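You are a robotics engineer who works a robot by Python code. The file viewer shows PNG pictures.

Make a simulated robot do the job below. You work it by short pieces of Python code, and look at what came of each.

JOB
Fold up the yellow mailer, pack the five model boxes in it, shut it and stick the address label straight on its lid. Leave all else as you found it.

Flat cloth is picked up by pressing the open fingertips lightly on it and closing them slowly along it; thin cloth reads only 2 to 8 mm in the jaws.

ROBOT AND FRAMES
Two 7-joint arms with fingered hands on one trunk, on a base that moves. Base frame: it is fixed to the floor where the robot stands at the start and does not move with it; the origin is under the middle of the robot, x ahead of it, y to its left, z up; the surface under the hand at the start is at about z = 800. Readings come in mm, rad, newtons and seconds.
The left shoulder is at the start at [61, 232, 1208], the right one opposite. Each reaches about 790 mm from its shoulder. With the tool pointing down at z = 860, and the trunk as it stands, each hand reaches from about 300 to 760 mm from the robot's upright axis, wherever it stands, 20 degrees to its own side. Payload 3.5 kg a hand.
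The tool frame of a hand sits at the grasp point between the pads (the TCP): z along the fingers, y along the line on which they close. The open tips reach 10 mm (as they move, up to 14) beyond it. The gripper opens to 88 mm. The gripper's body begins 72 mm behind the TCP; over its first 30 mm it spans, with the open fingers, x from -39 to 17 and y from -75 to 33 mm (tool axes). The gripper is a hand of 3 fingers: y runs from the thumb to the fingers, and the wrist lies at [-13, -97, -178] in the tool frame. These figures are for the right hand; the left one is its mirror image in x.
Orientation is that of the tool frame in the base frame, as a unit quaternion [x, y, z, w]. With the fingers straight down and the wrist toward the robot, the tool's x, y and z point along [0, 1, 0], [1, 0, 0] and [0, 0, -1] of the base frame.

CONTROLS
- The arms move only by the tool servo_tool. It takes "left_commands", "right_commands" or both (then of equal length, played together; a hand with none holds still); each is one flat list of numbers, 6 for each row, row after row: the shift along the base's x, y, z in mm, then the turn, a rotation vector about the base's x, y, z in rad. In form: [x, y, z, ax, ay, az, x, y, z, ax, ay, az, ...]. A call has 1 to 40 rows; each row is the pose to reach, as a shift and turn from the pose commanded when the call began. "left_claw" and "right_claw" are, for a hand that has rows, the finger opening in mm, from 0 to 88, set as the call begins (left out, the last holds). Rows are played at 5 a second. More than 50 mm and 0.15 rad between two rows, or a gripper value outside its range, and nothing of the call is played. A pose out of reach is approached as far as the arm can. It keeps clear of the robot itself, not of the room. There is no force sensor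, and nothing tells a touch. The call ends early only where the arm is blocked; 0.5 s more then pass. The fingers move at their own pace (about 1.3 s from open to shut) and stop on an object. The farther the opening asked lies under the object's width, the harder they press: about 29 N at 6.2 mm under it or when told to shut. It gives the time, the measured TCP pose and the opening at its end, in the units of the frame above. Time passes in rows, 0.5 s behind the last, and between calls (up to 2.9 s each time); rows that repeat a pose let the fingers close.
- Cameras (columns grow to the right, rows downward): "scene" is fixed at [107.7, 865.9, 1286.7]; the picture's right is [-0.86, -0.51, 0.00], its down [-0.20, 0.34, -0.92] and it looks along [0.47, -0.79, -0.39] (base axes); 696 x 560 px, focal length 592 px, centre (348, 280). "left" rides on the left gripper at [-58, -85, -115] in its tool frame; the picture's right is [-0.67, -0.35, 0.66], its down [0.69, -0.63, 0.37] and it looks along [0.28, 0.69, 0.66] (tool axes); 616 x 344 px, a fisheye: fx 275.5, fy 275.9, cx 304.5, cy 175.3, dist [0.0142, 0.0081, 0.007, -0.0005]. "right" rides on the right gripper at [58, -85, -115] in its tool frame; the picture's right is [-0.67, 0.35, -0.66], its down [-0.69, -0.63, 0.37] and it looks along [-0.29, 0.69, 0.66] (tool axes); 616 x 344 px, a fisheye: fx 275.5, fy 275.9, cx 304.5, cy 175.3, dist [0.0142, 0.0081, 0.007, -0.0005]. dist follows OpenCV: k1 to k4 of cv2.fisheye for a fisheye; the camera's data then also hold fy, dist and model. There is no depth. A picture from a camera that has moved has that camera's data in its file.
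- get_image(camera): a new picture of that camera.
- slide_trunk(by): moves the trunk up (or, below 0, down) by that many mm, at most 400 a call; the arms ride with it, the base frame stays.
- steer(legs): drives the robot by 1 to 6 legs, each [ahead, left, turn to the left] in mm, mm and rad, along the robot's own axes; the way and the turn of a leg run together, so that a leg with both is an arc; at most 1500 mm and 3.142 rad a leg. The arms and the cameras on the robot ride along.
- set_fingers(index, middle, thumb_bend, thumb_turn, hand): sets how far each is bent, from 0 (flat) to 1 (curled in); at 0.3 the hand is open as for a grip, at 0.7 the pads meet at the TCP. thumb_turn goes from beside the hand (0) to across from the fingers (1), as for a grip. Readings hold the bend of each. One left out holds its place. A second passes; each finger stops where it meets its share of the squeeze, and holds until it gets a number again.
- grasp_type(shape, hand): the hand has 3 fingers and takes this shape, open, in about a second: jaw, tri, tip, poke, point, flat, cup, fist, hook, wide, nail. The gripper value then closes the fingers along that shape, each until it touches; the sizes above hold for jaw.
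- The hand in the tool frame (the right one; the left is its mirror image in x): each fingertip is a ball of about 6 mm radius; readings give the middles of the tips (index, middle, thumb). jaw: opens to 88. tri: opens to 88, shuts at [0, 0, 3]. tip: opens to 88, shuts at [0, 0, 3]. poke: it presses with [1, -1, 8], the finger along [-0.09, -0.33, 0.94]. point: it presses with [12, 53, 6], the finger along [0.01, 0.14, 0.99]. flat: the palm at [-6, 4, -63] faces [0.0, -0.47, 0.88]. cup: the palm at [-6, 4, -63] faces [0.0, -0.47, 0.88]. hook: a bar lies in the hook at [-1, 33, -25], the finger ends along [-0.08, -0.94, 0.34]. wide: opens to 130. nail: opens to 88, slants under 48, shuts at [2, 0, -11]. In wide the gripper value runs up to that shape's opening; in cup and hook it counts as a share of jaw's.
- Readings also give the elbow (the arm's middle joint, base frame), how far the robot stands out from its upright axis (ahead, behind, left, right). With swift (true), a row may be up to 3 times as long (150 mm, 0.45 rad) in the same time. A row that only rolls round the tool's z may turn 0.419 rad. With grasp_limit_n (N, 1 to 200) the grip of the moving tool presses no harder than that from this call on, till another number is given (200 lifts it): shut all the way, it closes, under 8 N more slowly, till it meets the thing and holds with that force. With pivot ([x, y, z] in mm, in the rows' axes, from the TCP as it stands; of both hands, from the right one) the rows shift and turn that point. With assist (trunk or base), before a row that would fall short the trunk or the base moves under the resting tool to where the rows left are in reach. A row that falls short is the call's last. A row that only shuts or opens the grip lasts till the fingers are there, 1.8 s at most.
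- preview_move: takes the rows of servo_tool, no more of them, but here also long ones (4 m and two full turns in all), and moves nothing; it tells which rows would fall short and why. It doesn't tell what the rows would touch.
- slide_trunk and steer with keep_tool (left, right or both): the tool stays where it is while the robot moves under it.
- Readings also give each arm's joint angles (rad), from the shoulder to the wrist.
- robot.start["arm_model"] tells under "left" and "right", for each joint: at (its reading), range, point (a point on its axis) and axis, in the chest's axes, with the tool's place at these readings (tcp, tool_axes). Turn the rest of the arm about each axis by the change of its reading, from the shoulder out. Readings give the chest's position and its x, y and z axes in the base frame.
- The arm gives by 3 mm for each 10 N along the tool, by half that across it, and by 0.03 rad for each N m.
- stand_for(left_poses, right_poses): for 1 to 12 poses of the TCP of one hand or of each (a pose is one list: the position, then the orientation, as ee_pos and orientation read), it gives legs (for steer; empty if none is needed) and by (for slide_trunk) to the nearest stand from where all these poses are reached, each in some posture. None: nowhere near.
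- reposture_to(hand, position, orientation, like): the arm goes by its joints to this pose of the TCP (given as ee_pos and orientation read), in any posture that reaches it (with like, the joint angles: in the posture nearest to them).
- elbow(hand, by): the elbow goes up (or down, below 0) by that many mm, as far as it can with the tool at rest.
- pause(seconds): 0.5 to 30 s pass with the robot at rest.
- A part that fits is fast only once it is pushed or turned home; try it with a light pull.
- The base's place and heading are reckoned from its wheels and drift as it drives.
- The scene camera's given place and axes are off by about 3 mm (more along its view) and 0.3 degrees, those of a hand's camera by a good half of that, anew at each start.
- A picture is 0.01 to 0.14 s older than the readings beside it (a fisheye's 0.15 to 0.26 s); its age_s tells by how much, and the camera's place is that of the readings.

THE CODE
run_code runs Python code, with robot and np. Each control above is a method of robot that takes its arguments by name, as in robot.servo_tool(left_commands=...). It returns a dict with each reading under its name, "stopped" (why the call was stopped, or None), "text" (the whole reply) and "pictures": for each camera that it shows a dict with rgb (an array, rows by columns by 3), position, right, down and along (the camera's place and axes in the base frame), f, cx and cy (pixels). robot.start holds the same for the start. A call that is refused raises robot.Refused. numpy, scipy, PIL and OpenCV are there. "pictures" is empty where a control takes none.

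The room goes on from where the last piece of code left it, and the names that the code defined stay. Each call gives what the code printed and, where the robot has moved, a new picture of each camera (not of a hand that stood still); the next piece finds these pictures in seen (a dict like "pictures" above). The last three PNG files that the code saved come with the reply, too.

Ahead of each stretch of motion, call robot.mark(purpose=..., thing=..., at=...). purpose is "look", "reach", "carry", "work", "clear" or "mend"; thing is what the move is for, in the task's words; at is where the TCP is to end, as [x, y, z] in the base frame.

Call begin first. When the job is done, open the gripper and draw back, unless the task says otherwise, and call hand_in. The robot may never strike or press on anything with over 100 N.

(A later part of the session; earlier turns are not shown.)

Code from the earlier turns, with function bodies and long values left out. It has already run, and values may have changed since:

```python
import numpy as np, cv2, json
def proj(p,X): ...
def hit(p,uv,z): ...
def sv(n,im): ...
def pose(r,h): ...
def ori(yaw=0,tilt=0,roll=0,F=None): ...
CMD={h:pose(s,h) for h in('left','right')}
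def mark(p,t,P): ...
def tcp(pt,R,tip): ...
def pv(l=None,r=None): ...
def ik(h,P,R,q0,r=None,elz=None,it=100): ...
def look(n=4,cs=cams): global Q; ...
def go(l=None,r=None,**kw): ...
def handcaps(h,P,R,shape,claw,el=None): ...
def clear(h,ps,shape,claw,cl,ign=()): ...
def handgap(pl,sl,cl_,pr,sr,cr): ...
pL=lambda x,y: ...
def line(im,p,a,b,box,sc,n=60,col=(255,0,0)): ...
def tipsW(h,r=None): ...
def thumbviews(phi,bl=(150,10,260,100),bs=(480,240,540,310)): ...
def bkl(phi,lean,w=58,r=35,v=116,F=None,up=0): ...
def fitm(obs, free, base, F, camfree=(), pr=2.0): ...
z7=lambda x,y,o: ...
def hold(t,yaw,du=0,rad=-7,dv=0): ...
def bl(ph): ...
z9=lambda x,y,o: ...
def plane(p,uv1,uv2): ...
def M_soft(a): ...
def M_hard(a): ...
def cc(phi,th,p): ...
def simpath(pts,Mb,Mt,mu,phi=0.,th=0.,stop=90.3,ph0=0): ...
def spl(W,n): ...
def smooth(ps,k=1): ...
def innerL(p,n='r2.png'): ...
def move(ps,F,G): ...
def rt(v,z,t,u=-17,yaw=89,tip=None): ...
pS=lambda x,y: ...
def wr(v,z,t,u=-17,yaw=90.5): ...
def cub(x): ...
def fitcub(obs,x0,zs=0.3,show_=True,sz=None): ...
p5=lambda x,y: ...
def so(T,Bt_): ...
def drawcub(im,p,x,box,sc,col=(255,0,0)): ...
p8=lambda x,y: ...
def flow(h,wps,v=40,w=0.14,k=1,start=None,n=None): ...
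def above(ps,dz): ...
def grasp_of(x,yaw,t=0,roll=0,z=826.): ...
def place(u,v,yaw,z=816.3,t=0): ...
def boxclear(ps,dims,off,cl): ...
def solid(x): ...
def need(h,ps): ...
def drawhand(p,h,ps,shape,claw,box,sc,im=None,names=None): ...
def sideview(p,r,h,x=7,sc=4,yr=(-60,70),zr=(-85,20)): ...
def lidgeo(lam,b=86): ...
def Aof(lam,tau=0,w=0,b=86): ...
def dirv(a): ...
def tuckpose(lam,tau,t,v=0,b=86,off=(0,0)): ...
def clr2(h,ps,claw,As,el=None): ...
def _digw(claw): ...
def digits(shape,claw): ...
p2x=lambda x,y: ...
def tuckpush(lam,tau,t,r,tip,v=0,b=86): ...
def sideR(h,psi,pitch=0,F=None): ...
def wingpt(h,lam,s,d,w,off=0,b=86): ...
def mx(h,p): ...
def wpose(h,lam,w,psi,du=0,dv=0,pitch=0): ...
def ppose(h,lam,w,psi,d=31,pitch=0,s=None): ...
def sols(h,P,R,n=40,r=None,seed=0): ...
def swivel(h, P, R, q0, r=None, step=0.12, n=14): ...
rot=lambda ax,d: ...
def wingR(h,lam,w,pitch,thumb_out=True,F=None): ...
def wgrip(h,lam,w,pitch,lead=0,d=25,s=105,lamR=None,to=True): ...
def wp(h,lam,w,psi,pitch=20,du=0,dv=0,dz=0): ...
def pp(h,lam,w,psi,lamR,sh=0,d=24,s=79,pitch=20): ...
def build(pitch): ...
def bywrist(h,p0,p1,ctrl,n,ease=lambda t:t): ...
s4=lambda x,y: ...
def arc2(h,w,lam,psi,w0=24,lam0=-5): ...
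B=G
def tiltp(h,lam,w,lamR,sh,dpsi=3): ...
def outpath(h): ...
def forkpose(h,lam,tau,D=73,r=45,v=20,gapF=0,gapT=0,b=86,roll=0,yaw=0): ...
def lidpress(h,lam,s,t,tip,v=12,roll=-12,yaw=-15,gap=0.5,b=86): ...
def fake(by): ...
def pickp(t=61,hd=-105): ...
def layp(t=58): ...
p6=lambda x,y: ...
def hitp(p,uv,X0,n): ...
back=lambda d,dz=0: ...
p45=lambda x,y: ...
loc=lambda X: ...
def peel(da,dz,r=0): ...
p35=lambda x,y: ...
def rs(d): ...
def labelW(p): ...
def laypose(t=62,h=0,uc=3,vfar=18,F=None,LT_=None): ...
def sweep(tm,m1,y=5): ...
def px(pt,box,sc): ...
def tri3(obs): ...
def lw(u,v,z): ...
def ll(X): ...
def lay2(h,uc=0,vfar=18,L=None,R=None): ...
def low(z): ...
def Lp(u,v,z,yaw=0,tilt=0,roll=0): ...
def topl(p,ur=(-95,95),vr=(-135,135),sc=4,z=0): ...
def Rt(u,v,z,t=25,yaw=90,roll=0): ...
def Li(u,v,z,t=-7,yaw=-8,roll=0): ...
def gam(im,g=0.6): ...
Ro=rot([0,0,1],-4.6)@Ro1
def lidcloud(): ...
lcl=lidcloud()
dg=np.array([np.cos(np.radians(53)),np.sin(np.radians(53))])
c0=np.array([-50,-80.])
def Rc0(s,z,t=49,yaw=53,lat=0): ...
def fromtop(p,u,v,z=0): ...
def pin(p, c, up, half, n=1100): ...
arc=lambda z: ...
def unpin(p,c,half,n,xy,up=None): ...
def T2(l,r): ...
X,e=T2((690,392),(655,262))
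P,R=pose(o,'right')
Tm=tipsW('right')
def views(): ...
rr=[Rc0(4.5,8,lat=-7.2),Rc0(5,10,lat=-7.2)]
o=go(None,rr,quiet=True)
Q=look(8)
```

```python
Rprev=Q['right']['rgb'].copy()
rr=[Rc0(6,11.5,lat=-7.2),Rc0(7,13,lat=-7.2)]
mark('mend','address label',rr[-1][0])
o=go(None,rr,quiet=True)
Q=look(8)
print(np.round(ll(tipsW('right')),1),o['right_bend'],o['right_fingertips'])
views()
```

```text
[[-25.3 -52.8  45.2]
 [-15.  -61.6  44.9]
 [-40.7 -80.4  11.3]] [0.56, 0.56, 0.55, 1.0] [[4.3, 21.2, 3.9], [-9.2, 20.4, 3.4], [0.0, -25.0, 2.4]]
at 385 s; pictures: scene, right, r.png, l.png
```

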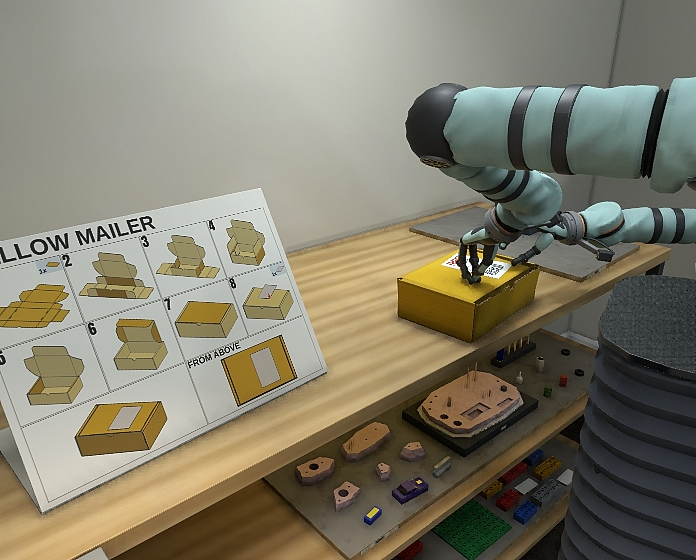

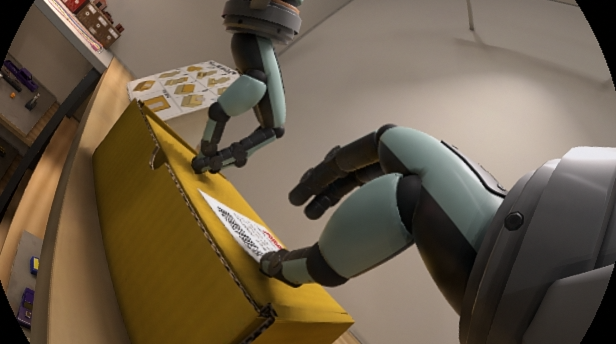

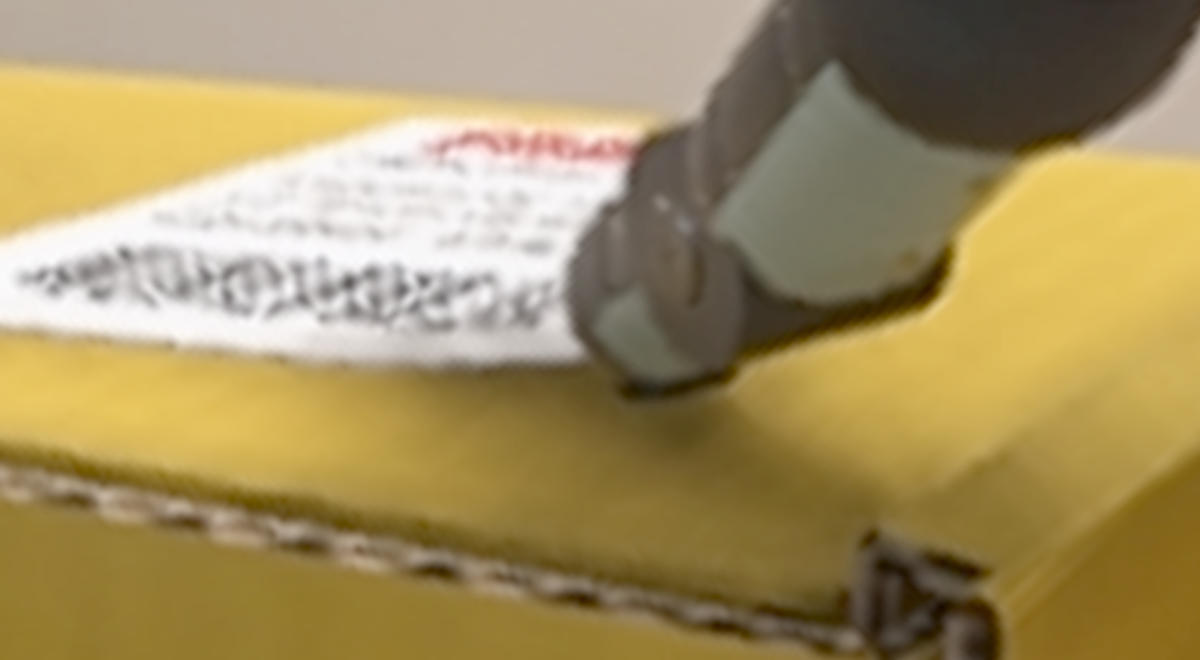

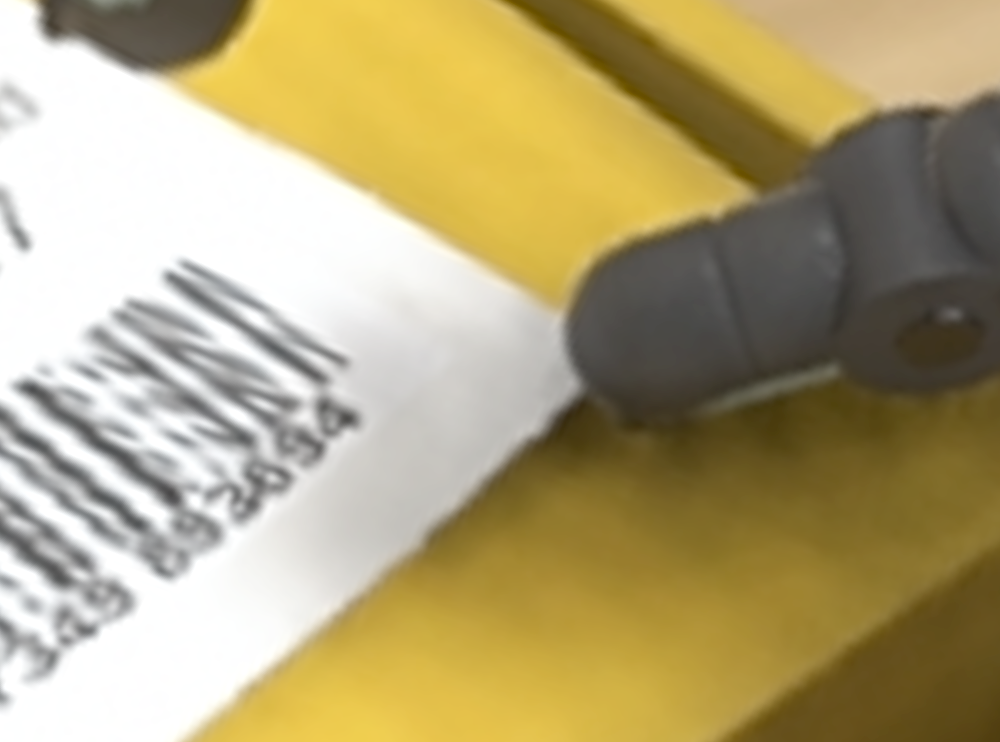

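```python
rr=[Rc0(8,14.7,lat=-7.2),Rc0(9,16.5,lat=-7.2)]
mark('mend','address label',rr[-1][0])
o=go(None,rr,quiet=True)
Q=look(8)
print(np.round(ll(tipsW('right')),1),o['right_bend'],o['right_fingertips'])
views()
```

```text
[[-25.4 -51.5  47.4]
 [-15.2 -60.3  47.1]
 [-39.9 -78.6  14.8]] [0.56, 0.56, 0.56, 1.0] [[4.3, 21.2, 3.9], [-9.2, 20.4, 3.4], [-0.5, -23.3, 2.4]]
at 386 s; pictures: scene, right, r.png, l.png
```

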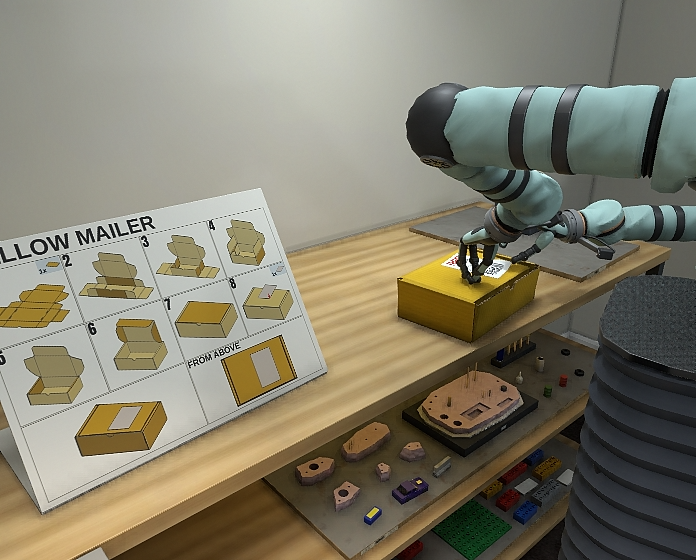

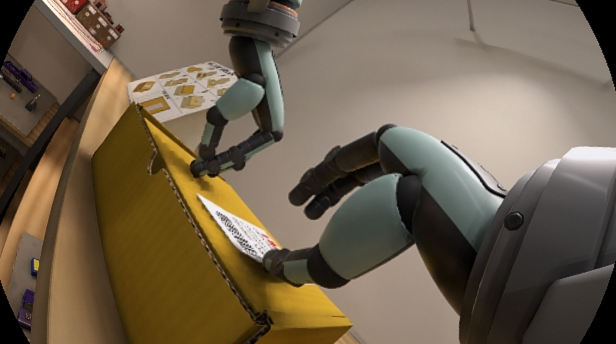

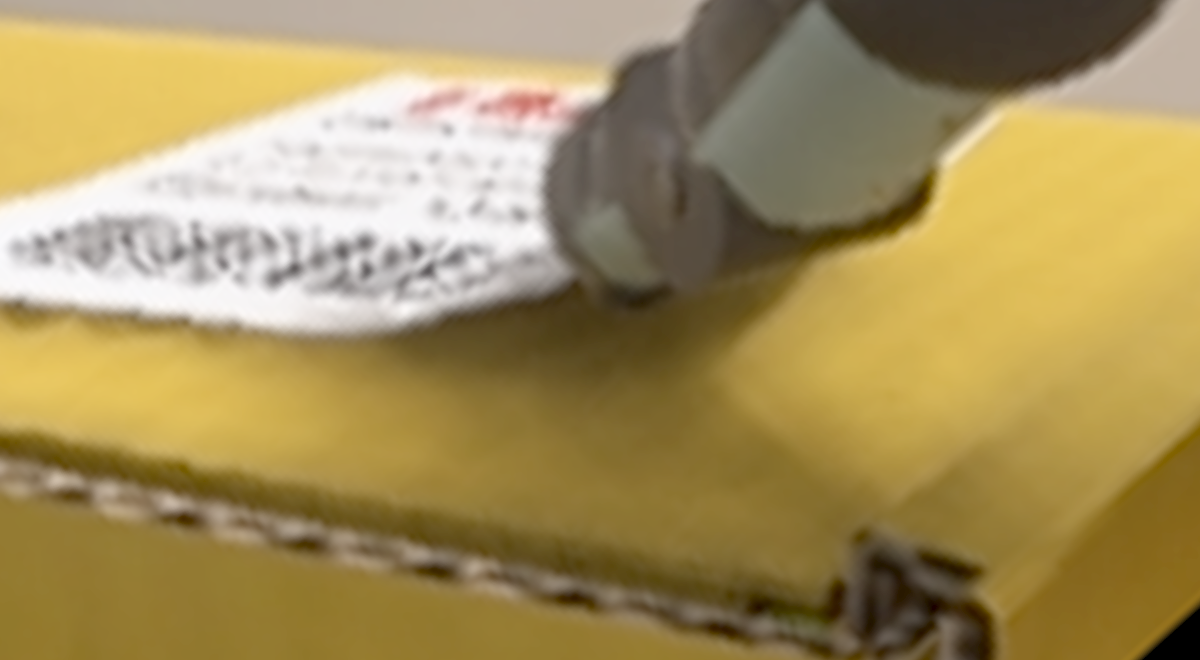

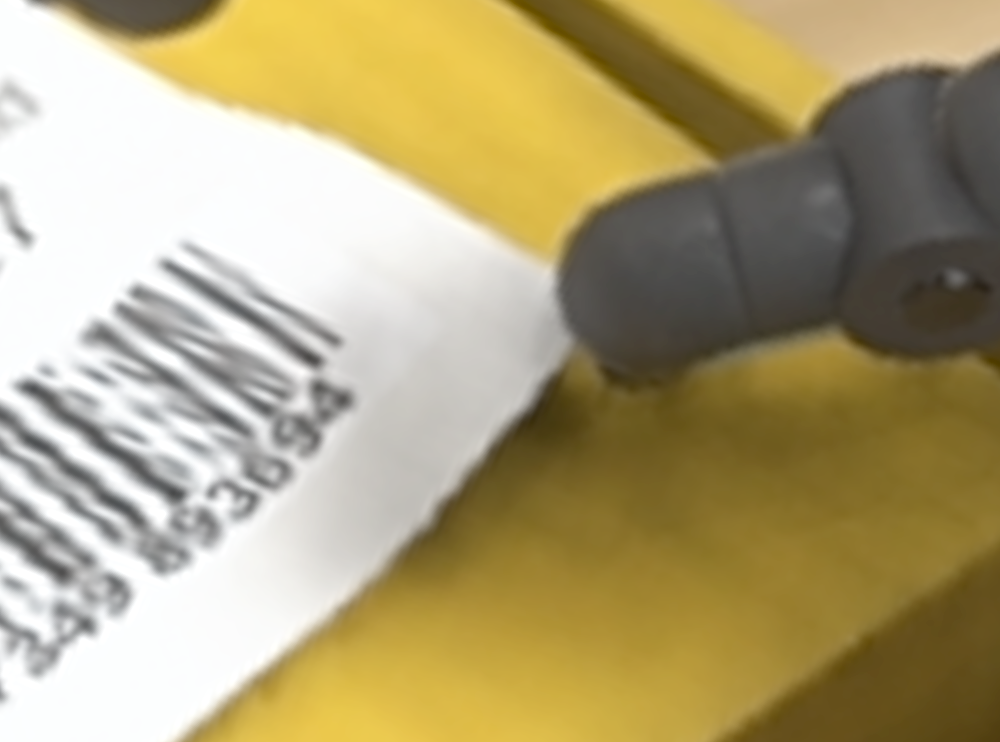

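```python
CP=np.array([0,-23.7,9.])
def Rk(s,z,t,lat=-7.2,yaw=53):
    p=c0+s*dg+lat*np.array([-dg[1],dg[0]]); return tcp(lw(p[0],p[1],z),Ro@B.R.T@ori(yaw,t,0,B),CP)
P,R=CMD['right']; x=ll(P+R@CP); print((x[:2]-c0)@dg,x[2])
rr=[Rk(13.4,13.5,53),Rk(15.2,16,57),Rk(17,18,61),Rk(19,20,65),Rk(21,21.5,69),Rk(23,23,73)]
print(pv(None,rr)); print(clear('right',rr,'wide',30,lcl))
print({n:(np.round(a),np.round(b),rd) for n,(a,b,rd) in handcaps('right',*rr[-1],'wide',30).items() if n in ('wrist','cuff','cam','camarm')})
q=np.array(o['right_joint angles'])
for p in rr: q,ok,pts=ik('right',p[0],p[1],q); print(np.round(q,2),ok,np.round(pts[3]))
print(np.round(hit(Q['scene'],np.array([480,349.]),800)),np.round(hit(Q['scene'],np.array([600,295.]),800)))
```

```text
11.85851474349065 11.100102458263969
every row is in reach
[(12, 'th1', np.str_('lid')), (14, 'th1', np.str_('lid')), (16, 'th1', np.str_('lid')), (18, 'th1', np.str_('lid')), (19, 'th1', np.str_('lid')), (17, 'th3', np.str_('top'))]
{'wrist': (array([ 240., -335.,  876.]), array([ 271., -307.,  892.]), 46), 'cuff': (array([ 296., -284.,  905.]), array([ 292., -288.,  902.]), 34), 'cam': (array([ 241., -240.,  868.]), array([ 229., -245.,  861.]), 19), 'camarm': (array([ 267., -280.,  882.]), array([ 236., -244.,  865.]), 10)}
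[-0.26  0.66 -0.13  2.13 -1.16  0.44  1.49] True [ -38. -421.  949.]
[-0.28  0.56 -0.08  2.1  -1.12  0.55  1.35] True [ -45. -397.  935.]
[-0.28  0.48 -0.05  2.06 -1.08  0.65  1.22] True [ -49. -377.  924.]
[-0.28  0.41 -0.02  2.02 -1.04  0.74  1.11] True [ -50. -359.  916.]
[-0.27  0.36 -0.    1.98 -1.01  0.84  1.01] True [ -49. -344.  909.]
[-0.26  0.31  0.02  1.93 -0.97  0.93  0.91] True [ -46. -331.  904.]
[351.  12. 800.] [ 216. -322.  800.]
at 386 s; pictures: scene
```

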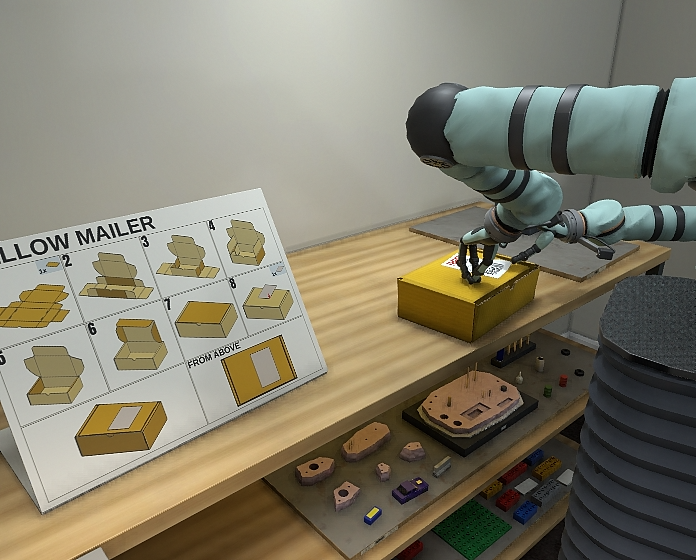

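```python
rr=[Rk(13.5,12.7,51),Rk(15,14.5,54),Rk(16.5,16.2,57),Rk(18,18,60),Rk(19.7,19.5,63),Rk(21.4,21,66),Rk(23,22,69),Rk(24.7,23,72)]
mark('mend','address label',rr[-1][0])
o=go(None,rr,quiet=True)
Q=look(8)
print(np.round(ll(tipsW('right')),1),o['right_bend'],o['right_fingertips'])
def views(c=(-30,-66,12)):
    sv('r.png',gam(pin(Q['right'],lw(*c),Ro[:,2],(55,30),1200),0.6))
    sv('l.png',gam(pin(Q['left'],lw(*c),Ro[:,2],(55,42),1000),0.8))
    sv('s.png',gam(pin(Q['scene'],lw(-10,-45,10),Ro[:,2],(85,50),1000),0.9))
views()
```

```text
[[-26.6 -52.3  67.2]
 [-16.3 -61.   66.5]
 [-31.  -67.1  26.3]] [0.56, 0.56, 0.57, 1.0] [[4.3, 21.2, 3.9], [-9.2, 20.4, 3.4], [-1.2, -22.1, 2.6]]
at 388 s; pictures: scene, right, r.png, l.png, s.png
```

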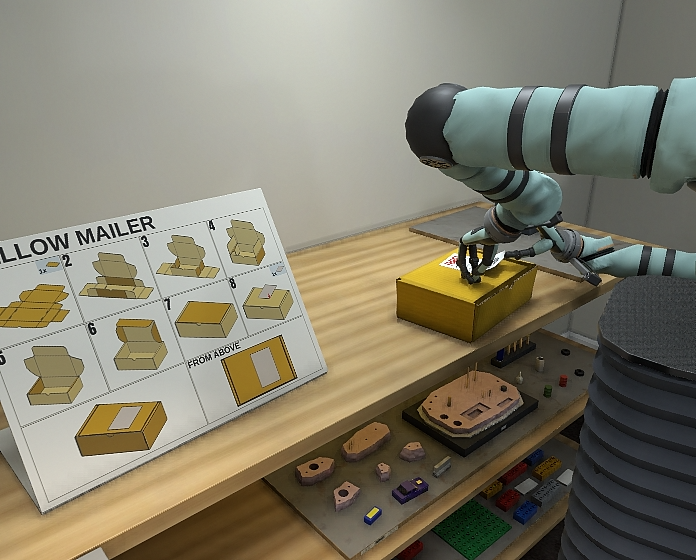

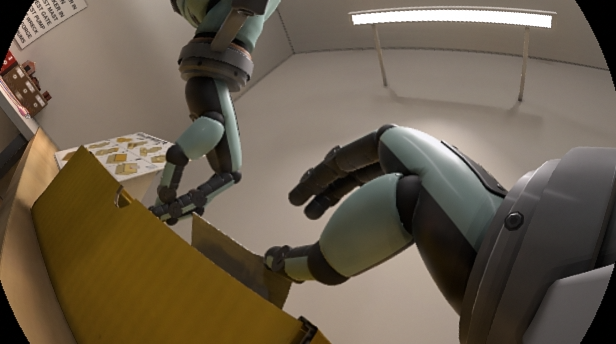

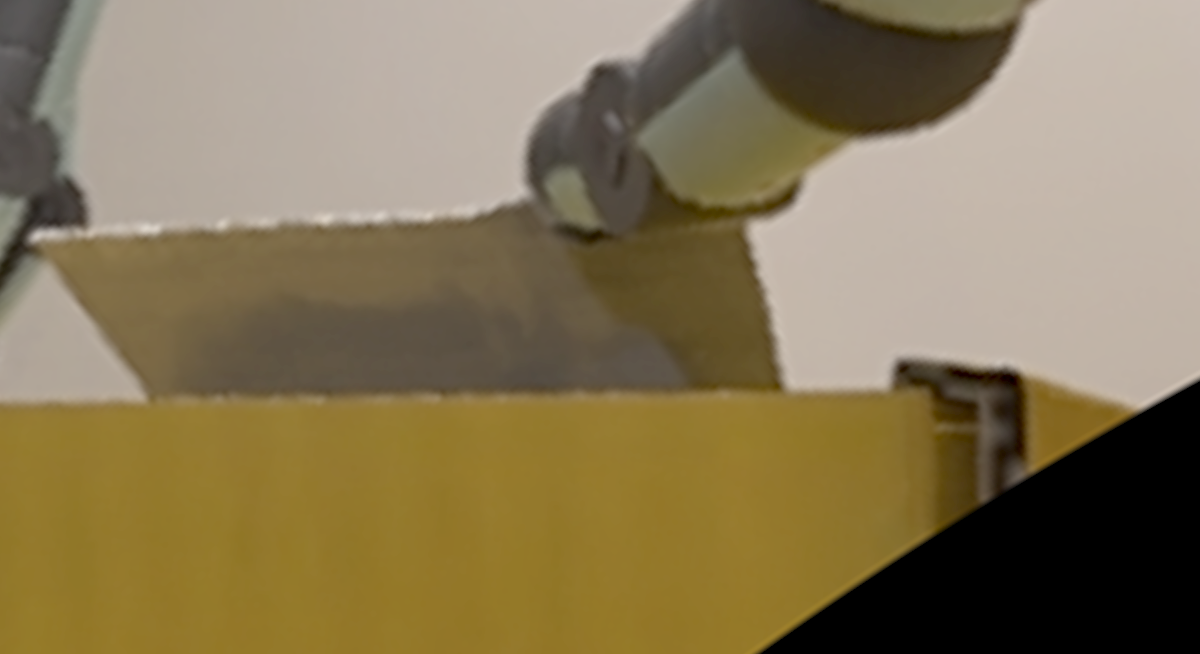

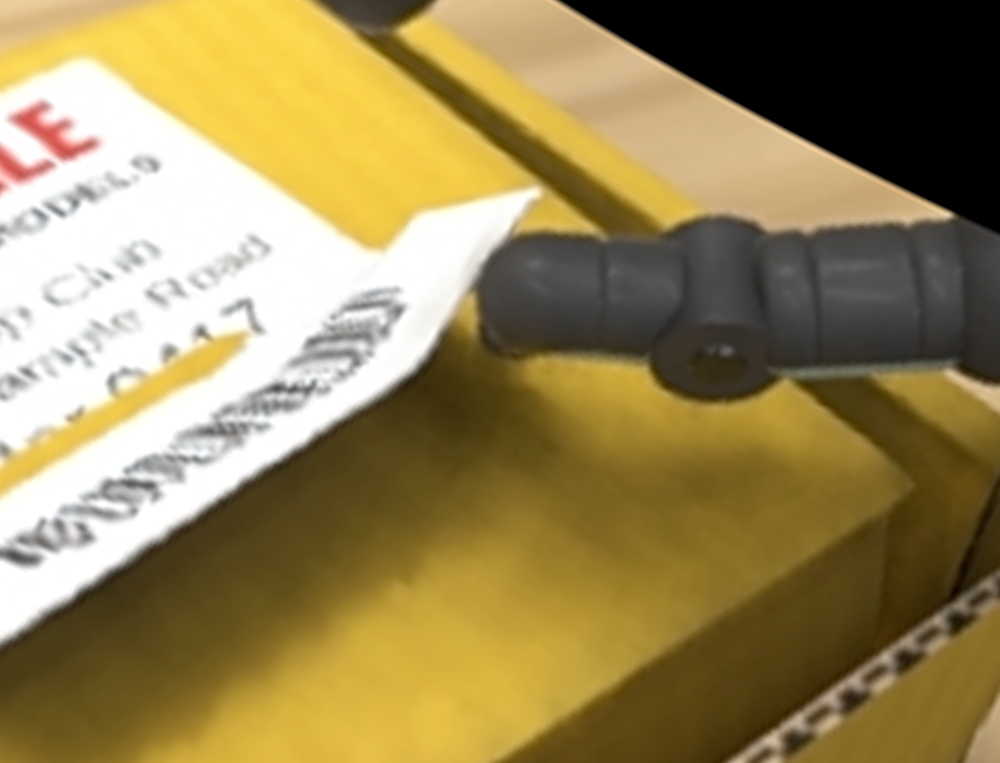

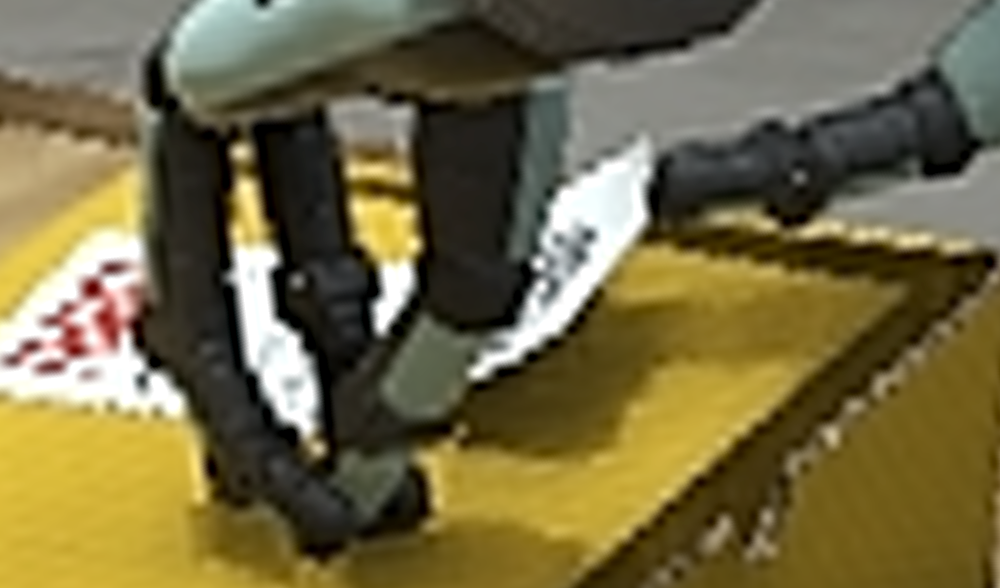

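```python
sv('l.png',gam(pin(Q['left'],lw(0,-25,10),Ro[:,2],(105,75),1260),0.9))
sv('t.png',topl(Q['left'],z=0.5))
```

```text
at 388 s; pictures: l.png, t.png
```

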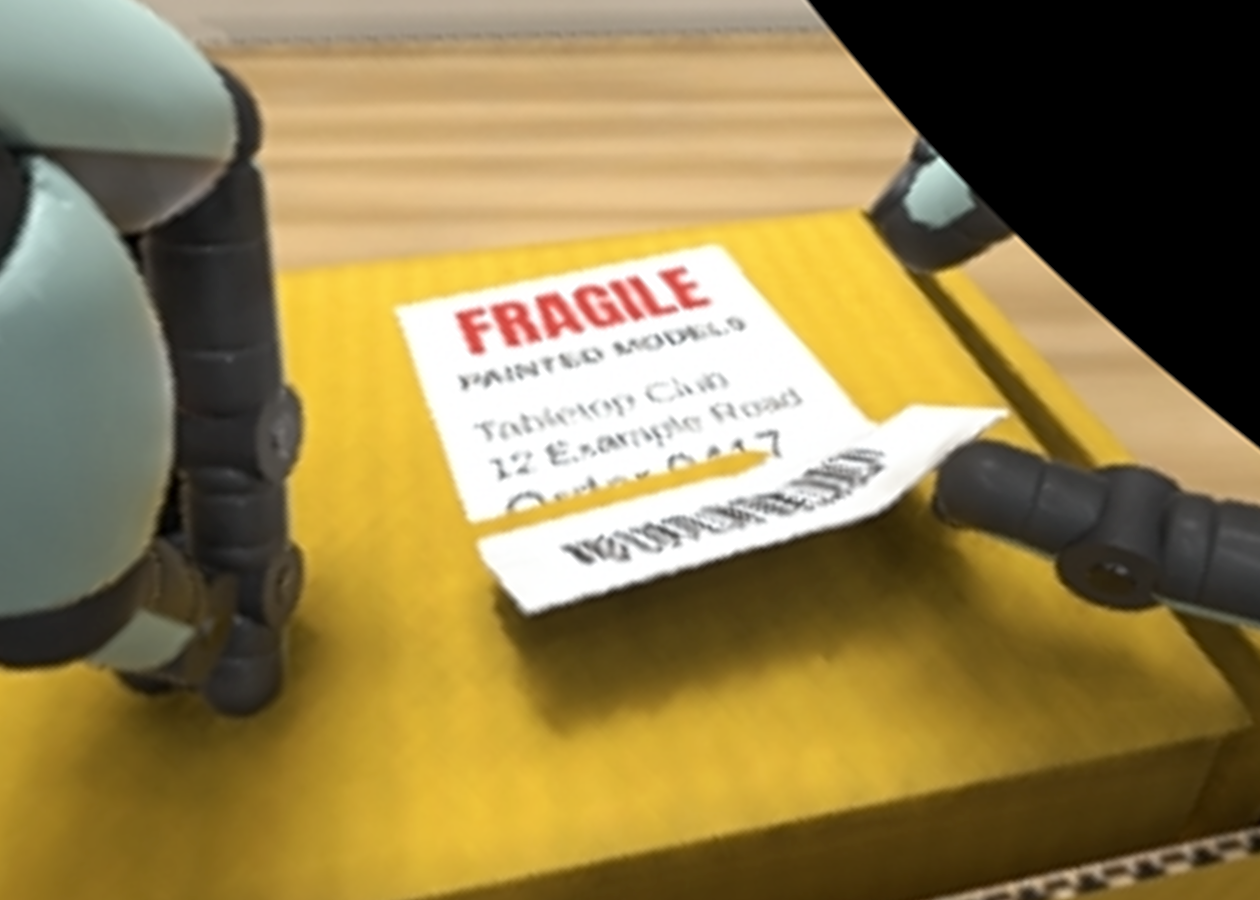

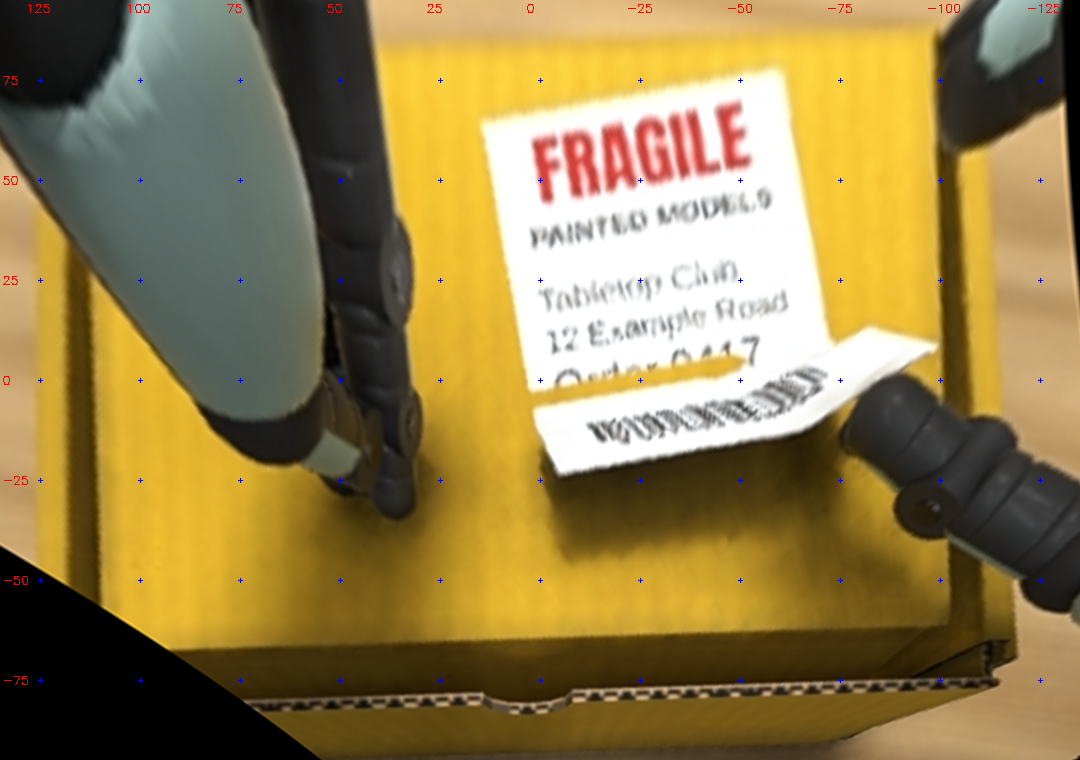

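```python
pl=lambda xy: unpin(Q['left'],lw(0,-25,10),(105,75),1260,xy)
pr_=lambda xy: unpin(Q['right'],lw(-30,-66,12),(55,30),1200,xy)
ps_=lambda xy: unpin(Q['scene'],lw(-10,-45,10),(85,50),1000,xy)
for n,obs in (('c1',[(Q['left'],pl((530,614))),(Q['right'],pr_((26,238)))]),
              ('kink',[(Q['left'],pl((885,513))),(Q['right'],pr_((475,213)))]),
              ('c0',[(Q['left'],pl((1009,411))),(Q['scene'],ps_((645,135)))]),
              ('r1',[(Q['left'],pl((910,406))),(Q['right'],pr_((745,222)))]),
              ('ball',[(Q['left'],pl((978,484))),(Q['right'],pr_((588,158)))])):
    X,e=tri3(obs); print(n,np.round(ll(X),1),e)
print(np.round(ll(Q['right']['position'])),np.round(ll(Q['left']['position'])))
sv('r.png',gam(pin(Q['right'],lw(-28,-66,24),Ro[:,2],(28,20),1100),0.5))
sv('l.png',gam(pin(Q['left'],lw(-28,-66,24),Ro[:,2],(28,20),1100),0.8))
```

```text
c1 [-42.   -4.8  22.7] [0.1, 0.1]
kink [-33.3 -54.6  23. ] [0.1, 0.1]
c0 [-23.2 -76.   30. ] [0.1, 1.1]
r1 [ -9.4 -69.3  22. ] [1.5, 2.9]
ball [-33.9 -67.   27. ] [0.0, 0.1]
[-159. -136.    1.] [-122.   -3.  121.]
at 388 s; pictures: r.png, l.png
```

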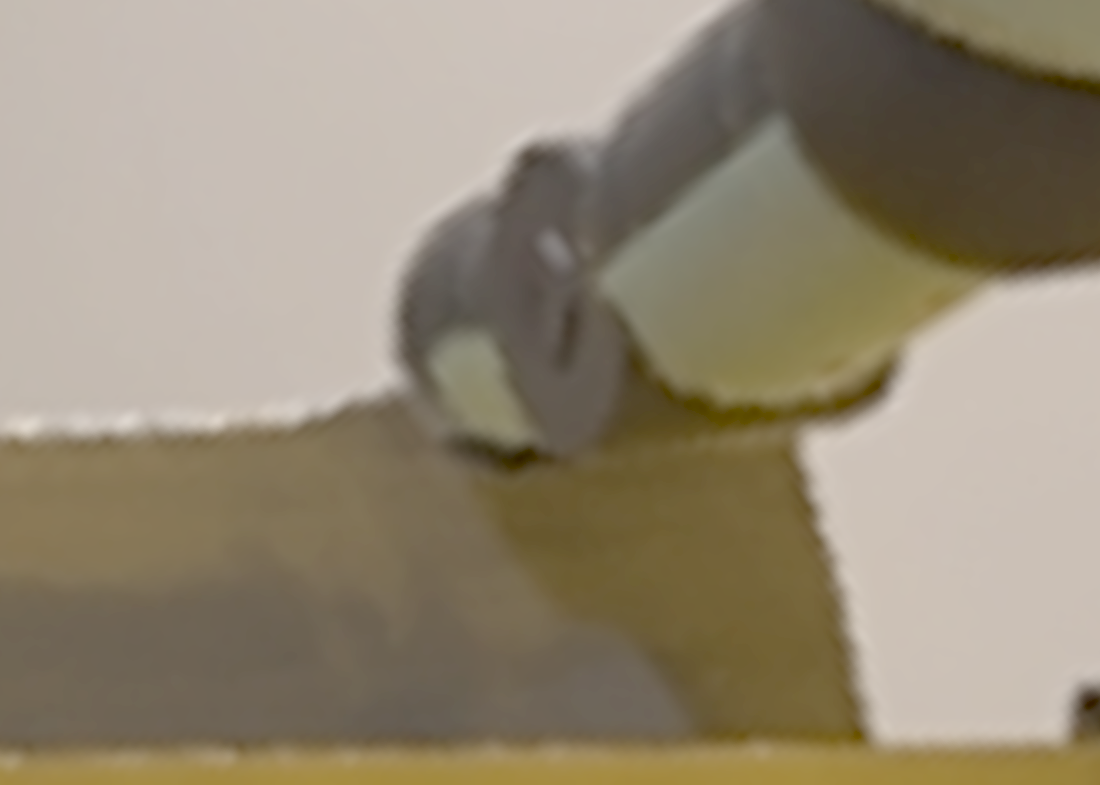

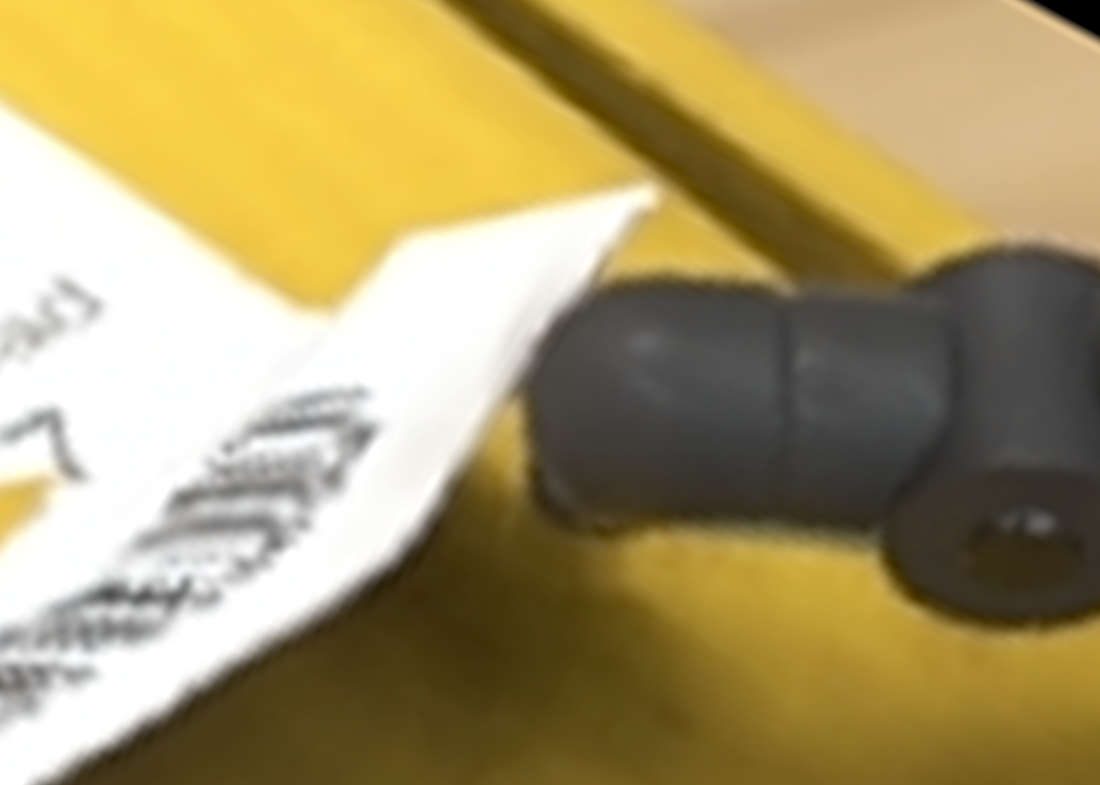

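```python
def Lg(u,v,z,back=0,yaw=-20,t=36,roll=8):
    P,R=Lp(u,v,z,yaw,t,roll); return (P-back*R[:,2],R)
nrm=Ro@np.array([0.5*np.cos(np.radians(10)),0.5*np.sin(np.radians(10)),0.866])
for roll in (-15,0,15):
    P,R=Lg(-32.5,-15,18.5,roll=roll); print(roll,np.round(R.T@nrm,2))
P,R=CMD['left']
for yaw,roll in ((-20,0),(-10,0),(-20,-10),(-20,10)):
    lft=flow('left',[(P+Ro@np.array([-2,0,20.]),R),Lp(-45,22,42,-15,18,0),Lg(-32.5,-14,18.5,24,yaw,36,roll)],v=14,w=0.12)
    fin=[Lg(-32.5,-14,18.5,b,yaw,36,roll) for b in (12,0)]
    print(yaw,roll,len(lft),pv(lft+fin,None),handgap((lft+fin)[-5:],'wide',20,[CMD['right']],'wide',30),min(clear('left',(lft+fin)[1:],'wide',20,lcl),key=lambda z:z[0]))
    q=np.array(o['left_joint angles'])
    for p in lft+fin: q,ok,pts=ik('left',p[0],p[1],q)
    print(np.round(q,2),np.round(pts[3]))
```

```text
-15 [ 0.13  0.86 -0.5 ]
0 [ 0.25  0.86 -0.45]
15 [ 0.36  0.86 -0.37]
-20 0 7 every row is in reach [(40, 'ix2', 'ix1'), (31, 'ix2', 'ix1'), (21, 'ix2', 'ix1'), (17, 'ix2', 'ix1'), (16, 'ix2', 'ix1')] (0, 'th1', np.str_('lid'))
[ 1.55  0.16 -1.95  1.88  0.42 -1.79  2.67] [ 349.  176. 1132.]
-10 0 7 every row is in reach [(41, 'ix2', 'ix1'), (30, 'ix2', 'ix1'), (21, 'ix2', 'ix1'), (17, 'ix2', 'ix1'), (17, 'ix2', 'ix1')] (0, 'th1', np.str_('lid'))
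[ 1.51  0.08 -1.9   1.82  0.63 -2.03  2.78] [ 340.  155. 1116.]
-20 -10 8 every row is in reach [(40, 'ix2', 'ix1'), (34, 'ix2', 'ix1'), (28, 'ix1', 'ix1'), (23, 'ix2', 'ix1'), (20, 'ix2', 'ix1')] (0, 'th1', np.str_('lid'))
[ 1.52  0.26 -1.95  1.9   0.18 -1.56  2.68] [ 353.  206. 1130.]
-20 10 8 every row is in reach [(34, 'ix2', 'ix1'), (24, 'ix2', 'ix1'), (14, 'ix2', 'ix1'), (10, 'ix2', 'ix1'), (10, 'ix2', 'ix1')] (0, 'th1', np.str_('lid'))
[ 1.57  0.06 -1.93  1.82  0.64 -2.    2.67] [ 341.  146. 1129.]
at 388 s; pictures: scene
```

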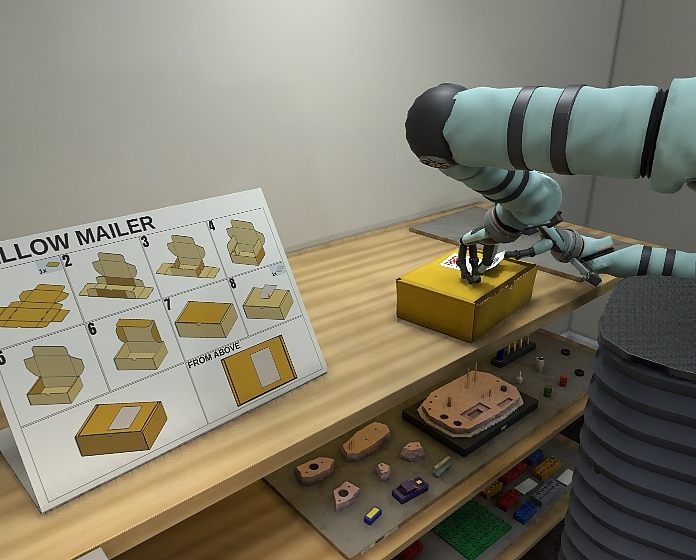

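```python
G=(-31,-11.5,18)
P,R=CMD['left']
lft=flow('left',[(P+Ro@np.array([-2,0,20.]),R),Lp(-45,24,42,-15,18,-4),Lg(*G,25,-20,36,-10)],v=14,w=0.12)
mark('mend','address label',Lg(*G,0,-20,36,-10)[0])
o=go(lft,None,lc=22)
Q=look(8)
print(np.round(ll(tipsW('left')),1))
sv('l.png',gam(pin(Q['left'],lw(-20,-30,15),Ro[:,2],(85,55),1260),0.8))
sv('r.png',gam(pin(Q['right'],lw(-35,-35,20),Ro[:,2],(60,35),1200),0.6))
sv('s.png',gam(pin(Q['scene'],lw(-10,-25,10),Ro[:,2],(95,55),1000),0.9))
```

```text
t 390.1 stopped None
left tcp(box) [-33.8  -0.  111.3] err [ 0.6 -1.5  2.5] [-0.1 -0.1 -0.1] w 23.4 wide [0.61, 0.6, 0.59, 1.0]
   tips tool [[-5.5, 16.1, 3.6], [9.2, 16.9, 2.6], [0.8, -16.5, 1.5]] box [[-23.5, -11.7, 119.0], [-15.8, 0.9, 118.4], [-44.4, 5.7, 99.9]]
   q [1.468, 0.344, -1.866, 2.033, 0.185, -1.609, 2.576] elbow [357.5, 231.3, 1124.3]
right tcp(box) [-27.1 -61.6 119.6] err [ 0.6  0.9 -0. ] [ 0.3 -0.   0.1] w 30.0 wide [0.56, 0.56, 0.57, 1.0]
   tips tool [[4.3, 21.2, 3.9], [-9.2, 20.4, 3.4], [-1.2, -22.1, 2.6]] box [[-23.9, -51.2, 138.7], [-14.4, -60.8, 138.3], [-28.5, -65.6, 97.7]]
   q [-0.269, 0.323, 0.002, 1.955, -0.967, 0.89, 0.927] elbow [-44.6, -335.0, 907.2]
chest [2.7, -2.0, 1182.5] [-1.4, 4.1, 0.002]
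[[-30.7 -14.6  47.8]
 [-24.2  -1.4  47. ]
 [-53.7   0.8  29.3]]
at 390 s; pictures: scene, left, l.png, r.png, s.png
```

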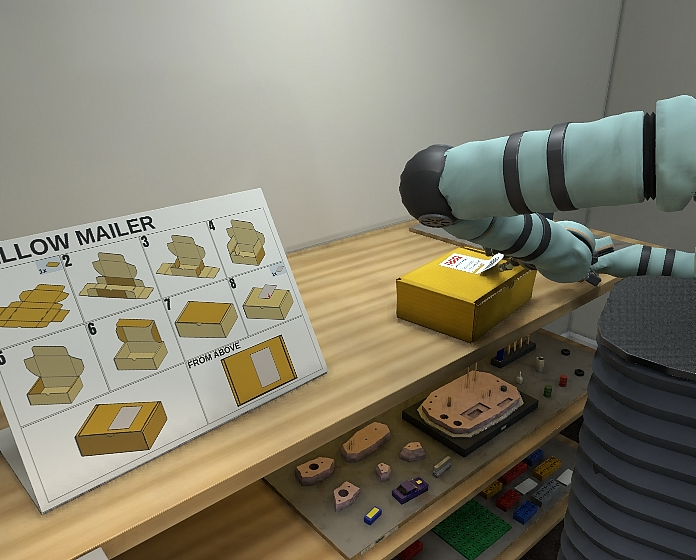

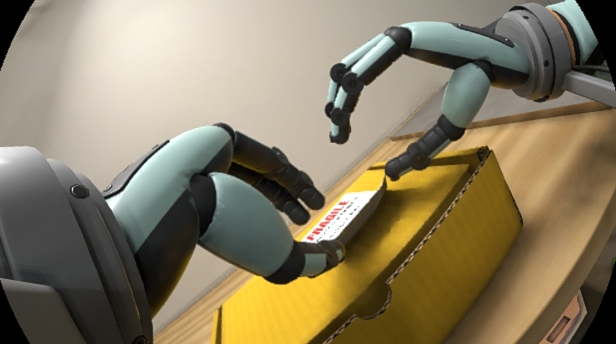

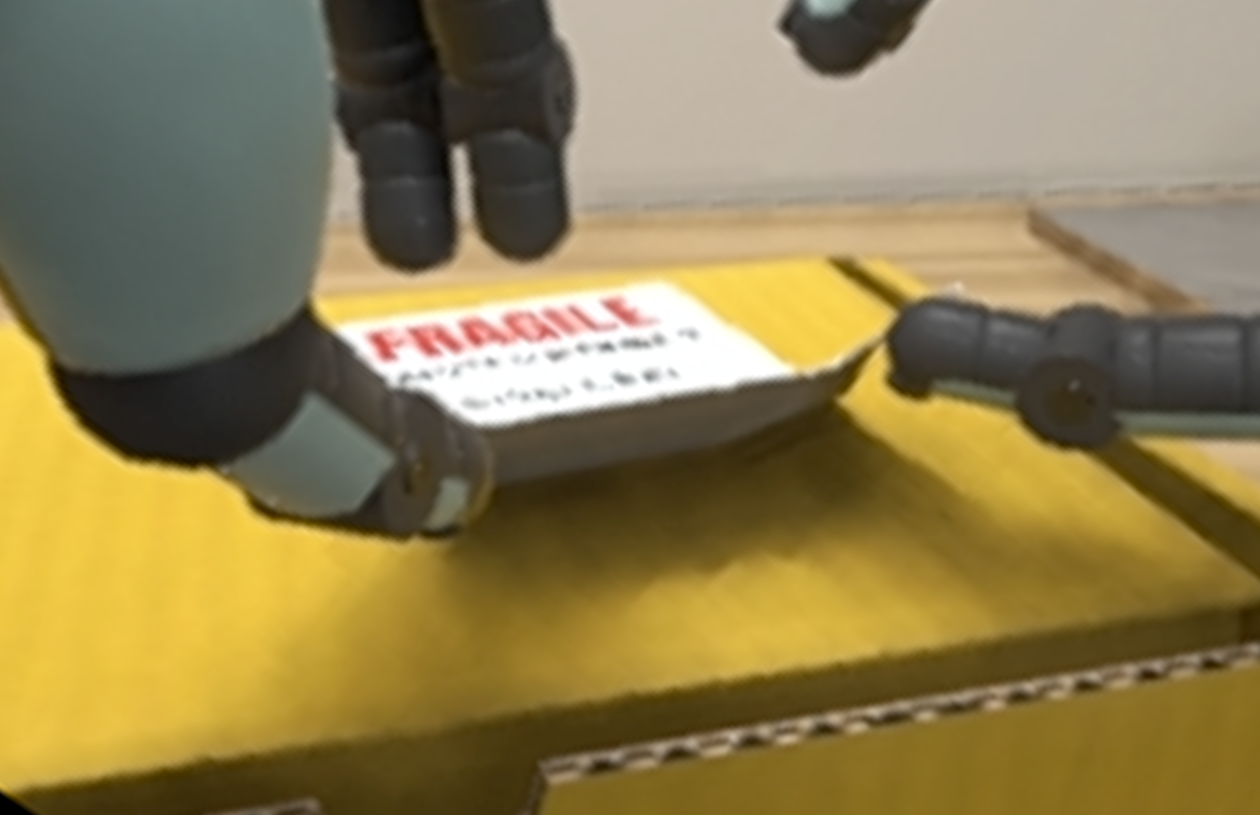

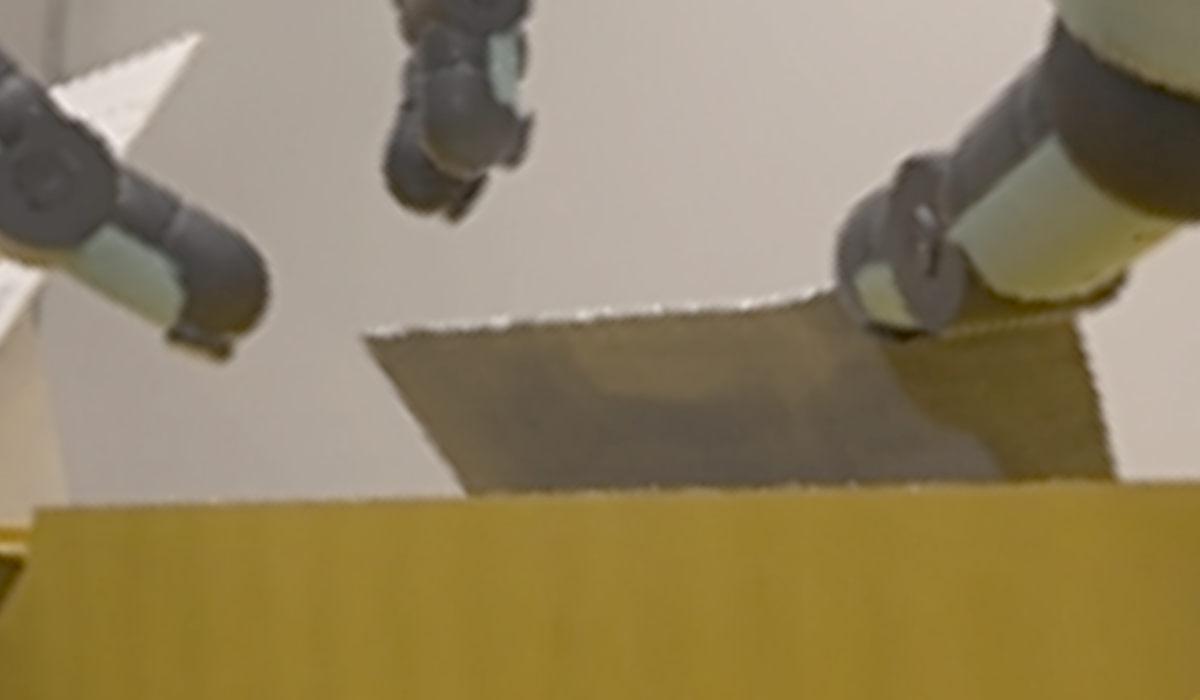

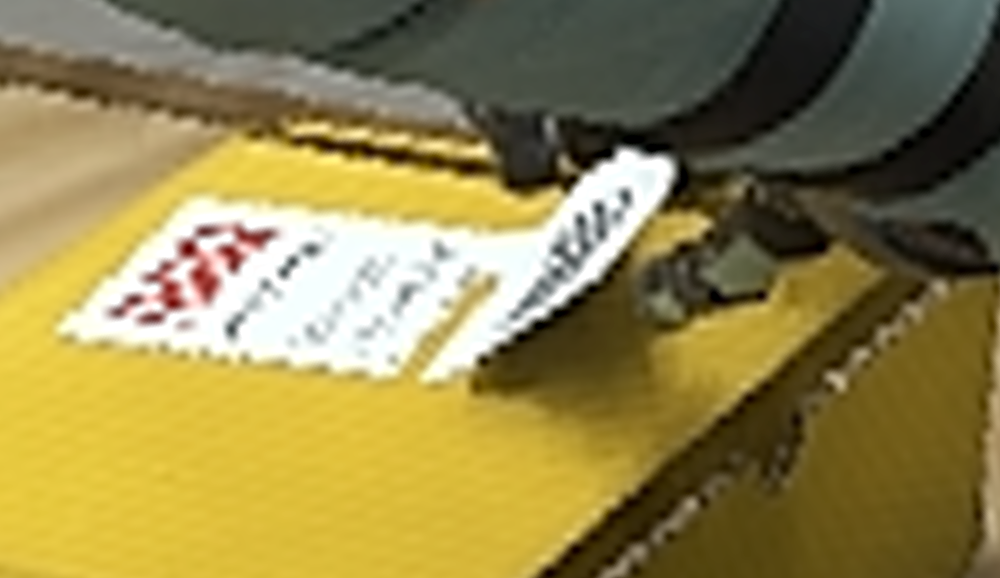

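```python
G=(-29.5,-14.5,17.5)
lft=[Lg(-39.5,-8,28,0,-20,36,-10),Lg(-38,-11,20.5,0,-20,36,-10),Lg(-33.5,-13,18,0,-20,36,-10),Lg(*G,0,-20,36,-10)]
for P,R in lft: print(np.round(ll(P+R@np.array([0,-16.5,3.]))+[0.5,-1.5,2.5],1))
print(handgap(lft,'wide',22,[CMD['right']],'wide',30))
mark('mend','address label',lft[-1][0])
o=go(lft,None,quiet=True)
Q=look(6)
print(np.round(ll(tipsW('left')),1),o['left_bend'])
sv('l.png',gam(pin(Q['left'],lw(-20,-30,15),Ro[:,2],(85,55),1260),0.8))
sv('r.png',gam(pin(Q['right'],lw(-35,-35,20),Ro[:,2],(60,35),1200),0.6))
sv('s.png',gam(pin(Q['scene'],lw(-10,-25,10),Ro[:,2],(95,55),1000),0.9))
```

```text
[-50.1  -6.   18.4]
[-48.6  -9.   10.9]
[-44.1 -11.    8.4]
[-40.1 -12.5   7.9]
[(25, 'ix2', 'ix1'), (22, 'ix2', 'ix1'), (21, 'ix2', 'ix1'), (20, 'ix2', 'ix1')]
[[-18.2 -26.9  28.2]
 [-11.7 -13.7  27.4]
 [-41.2 -11.6   9.7]] [0.61, 0.6, 0.6, 1.0]
at 391 s; pictures: scene, left, l.png, r.png, s.png
```

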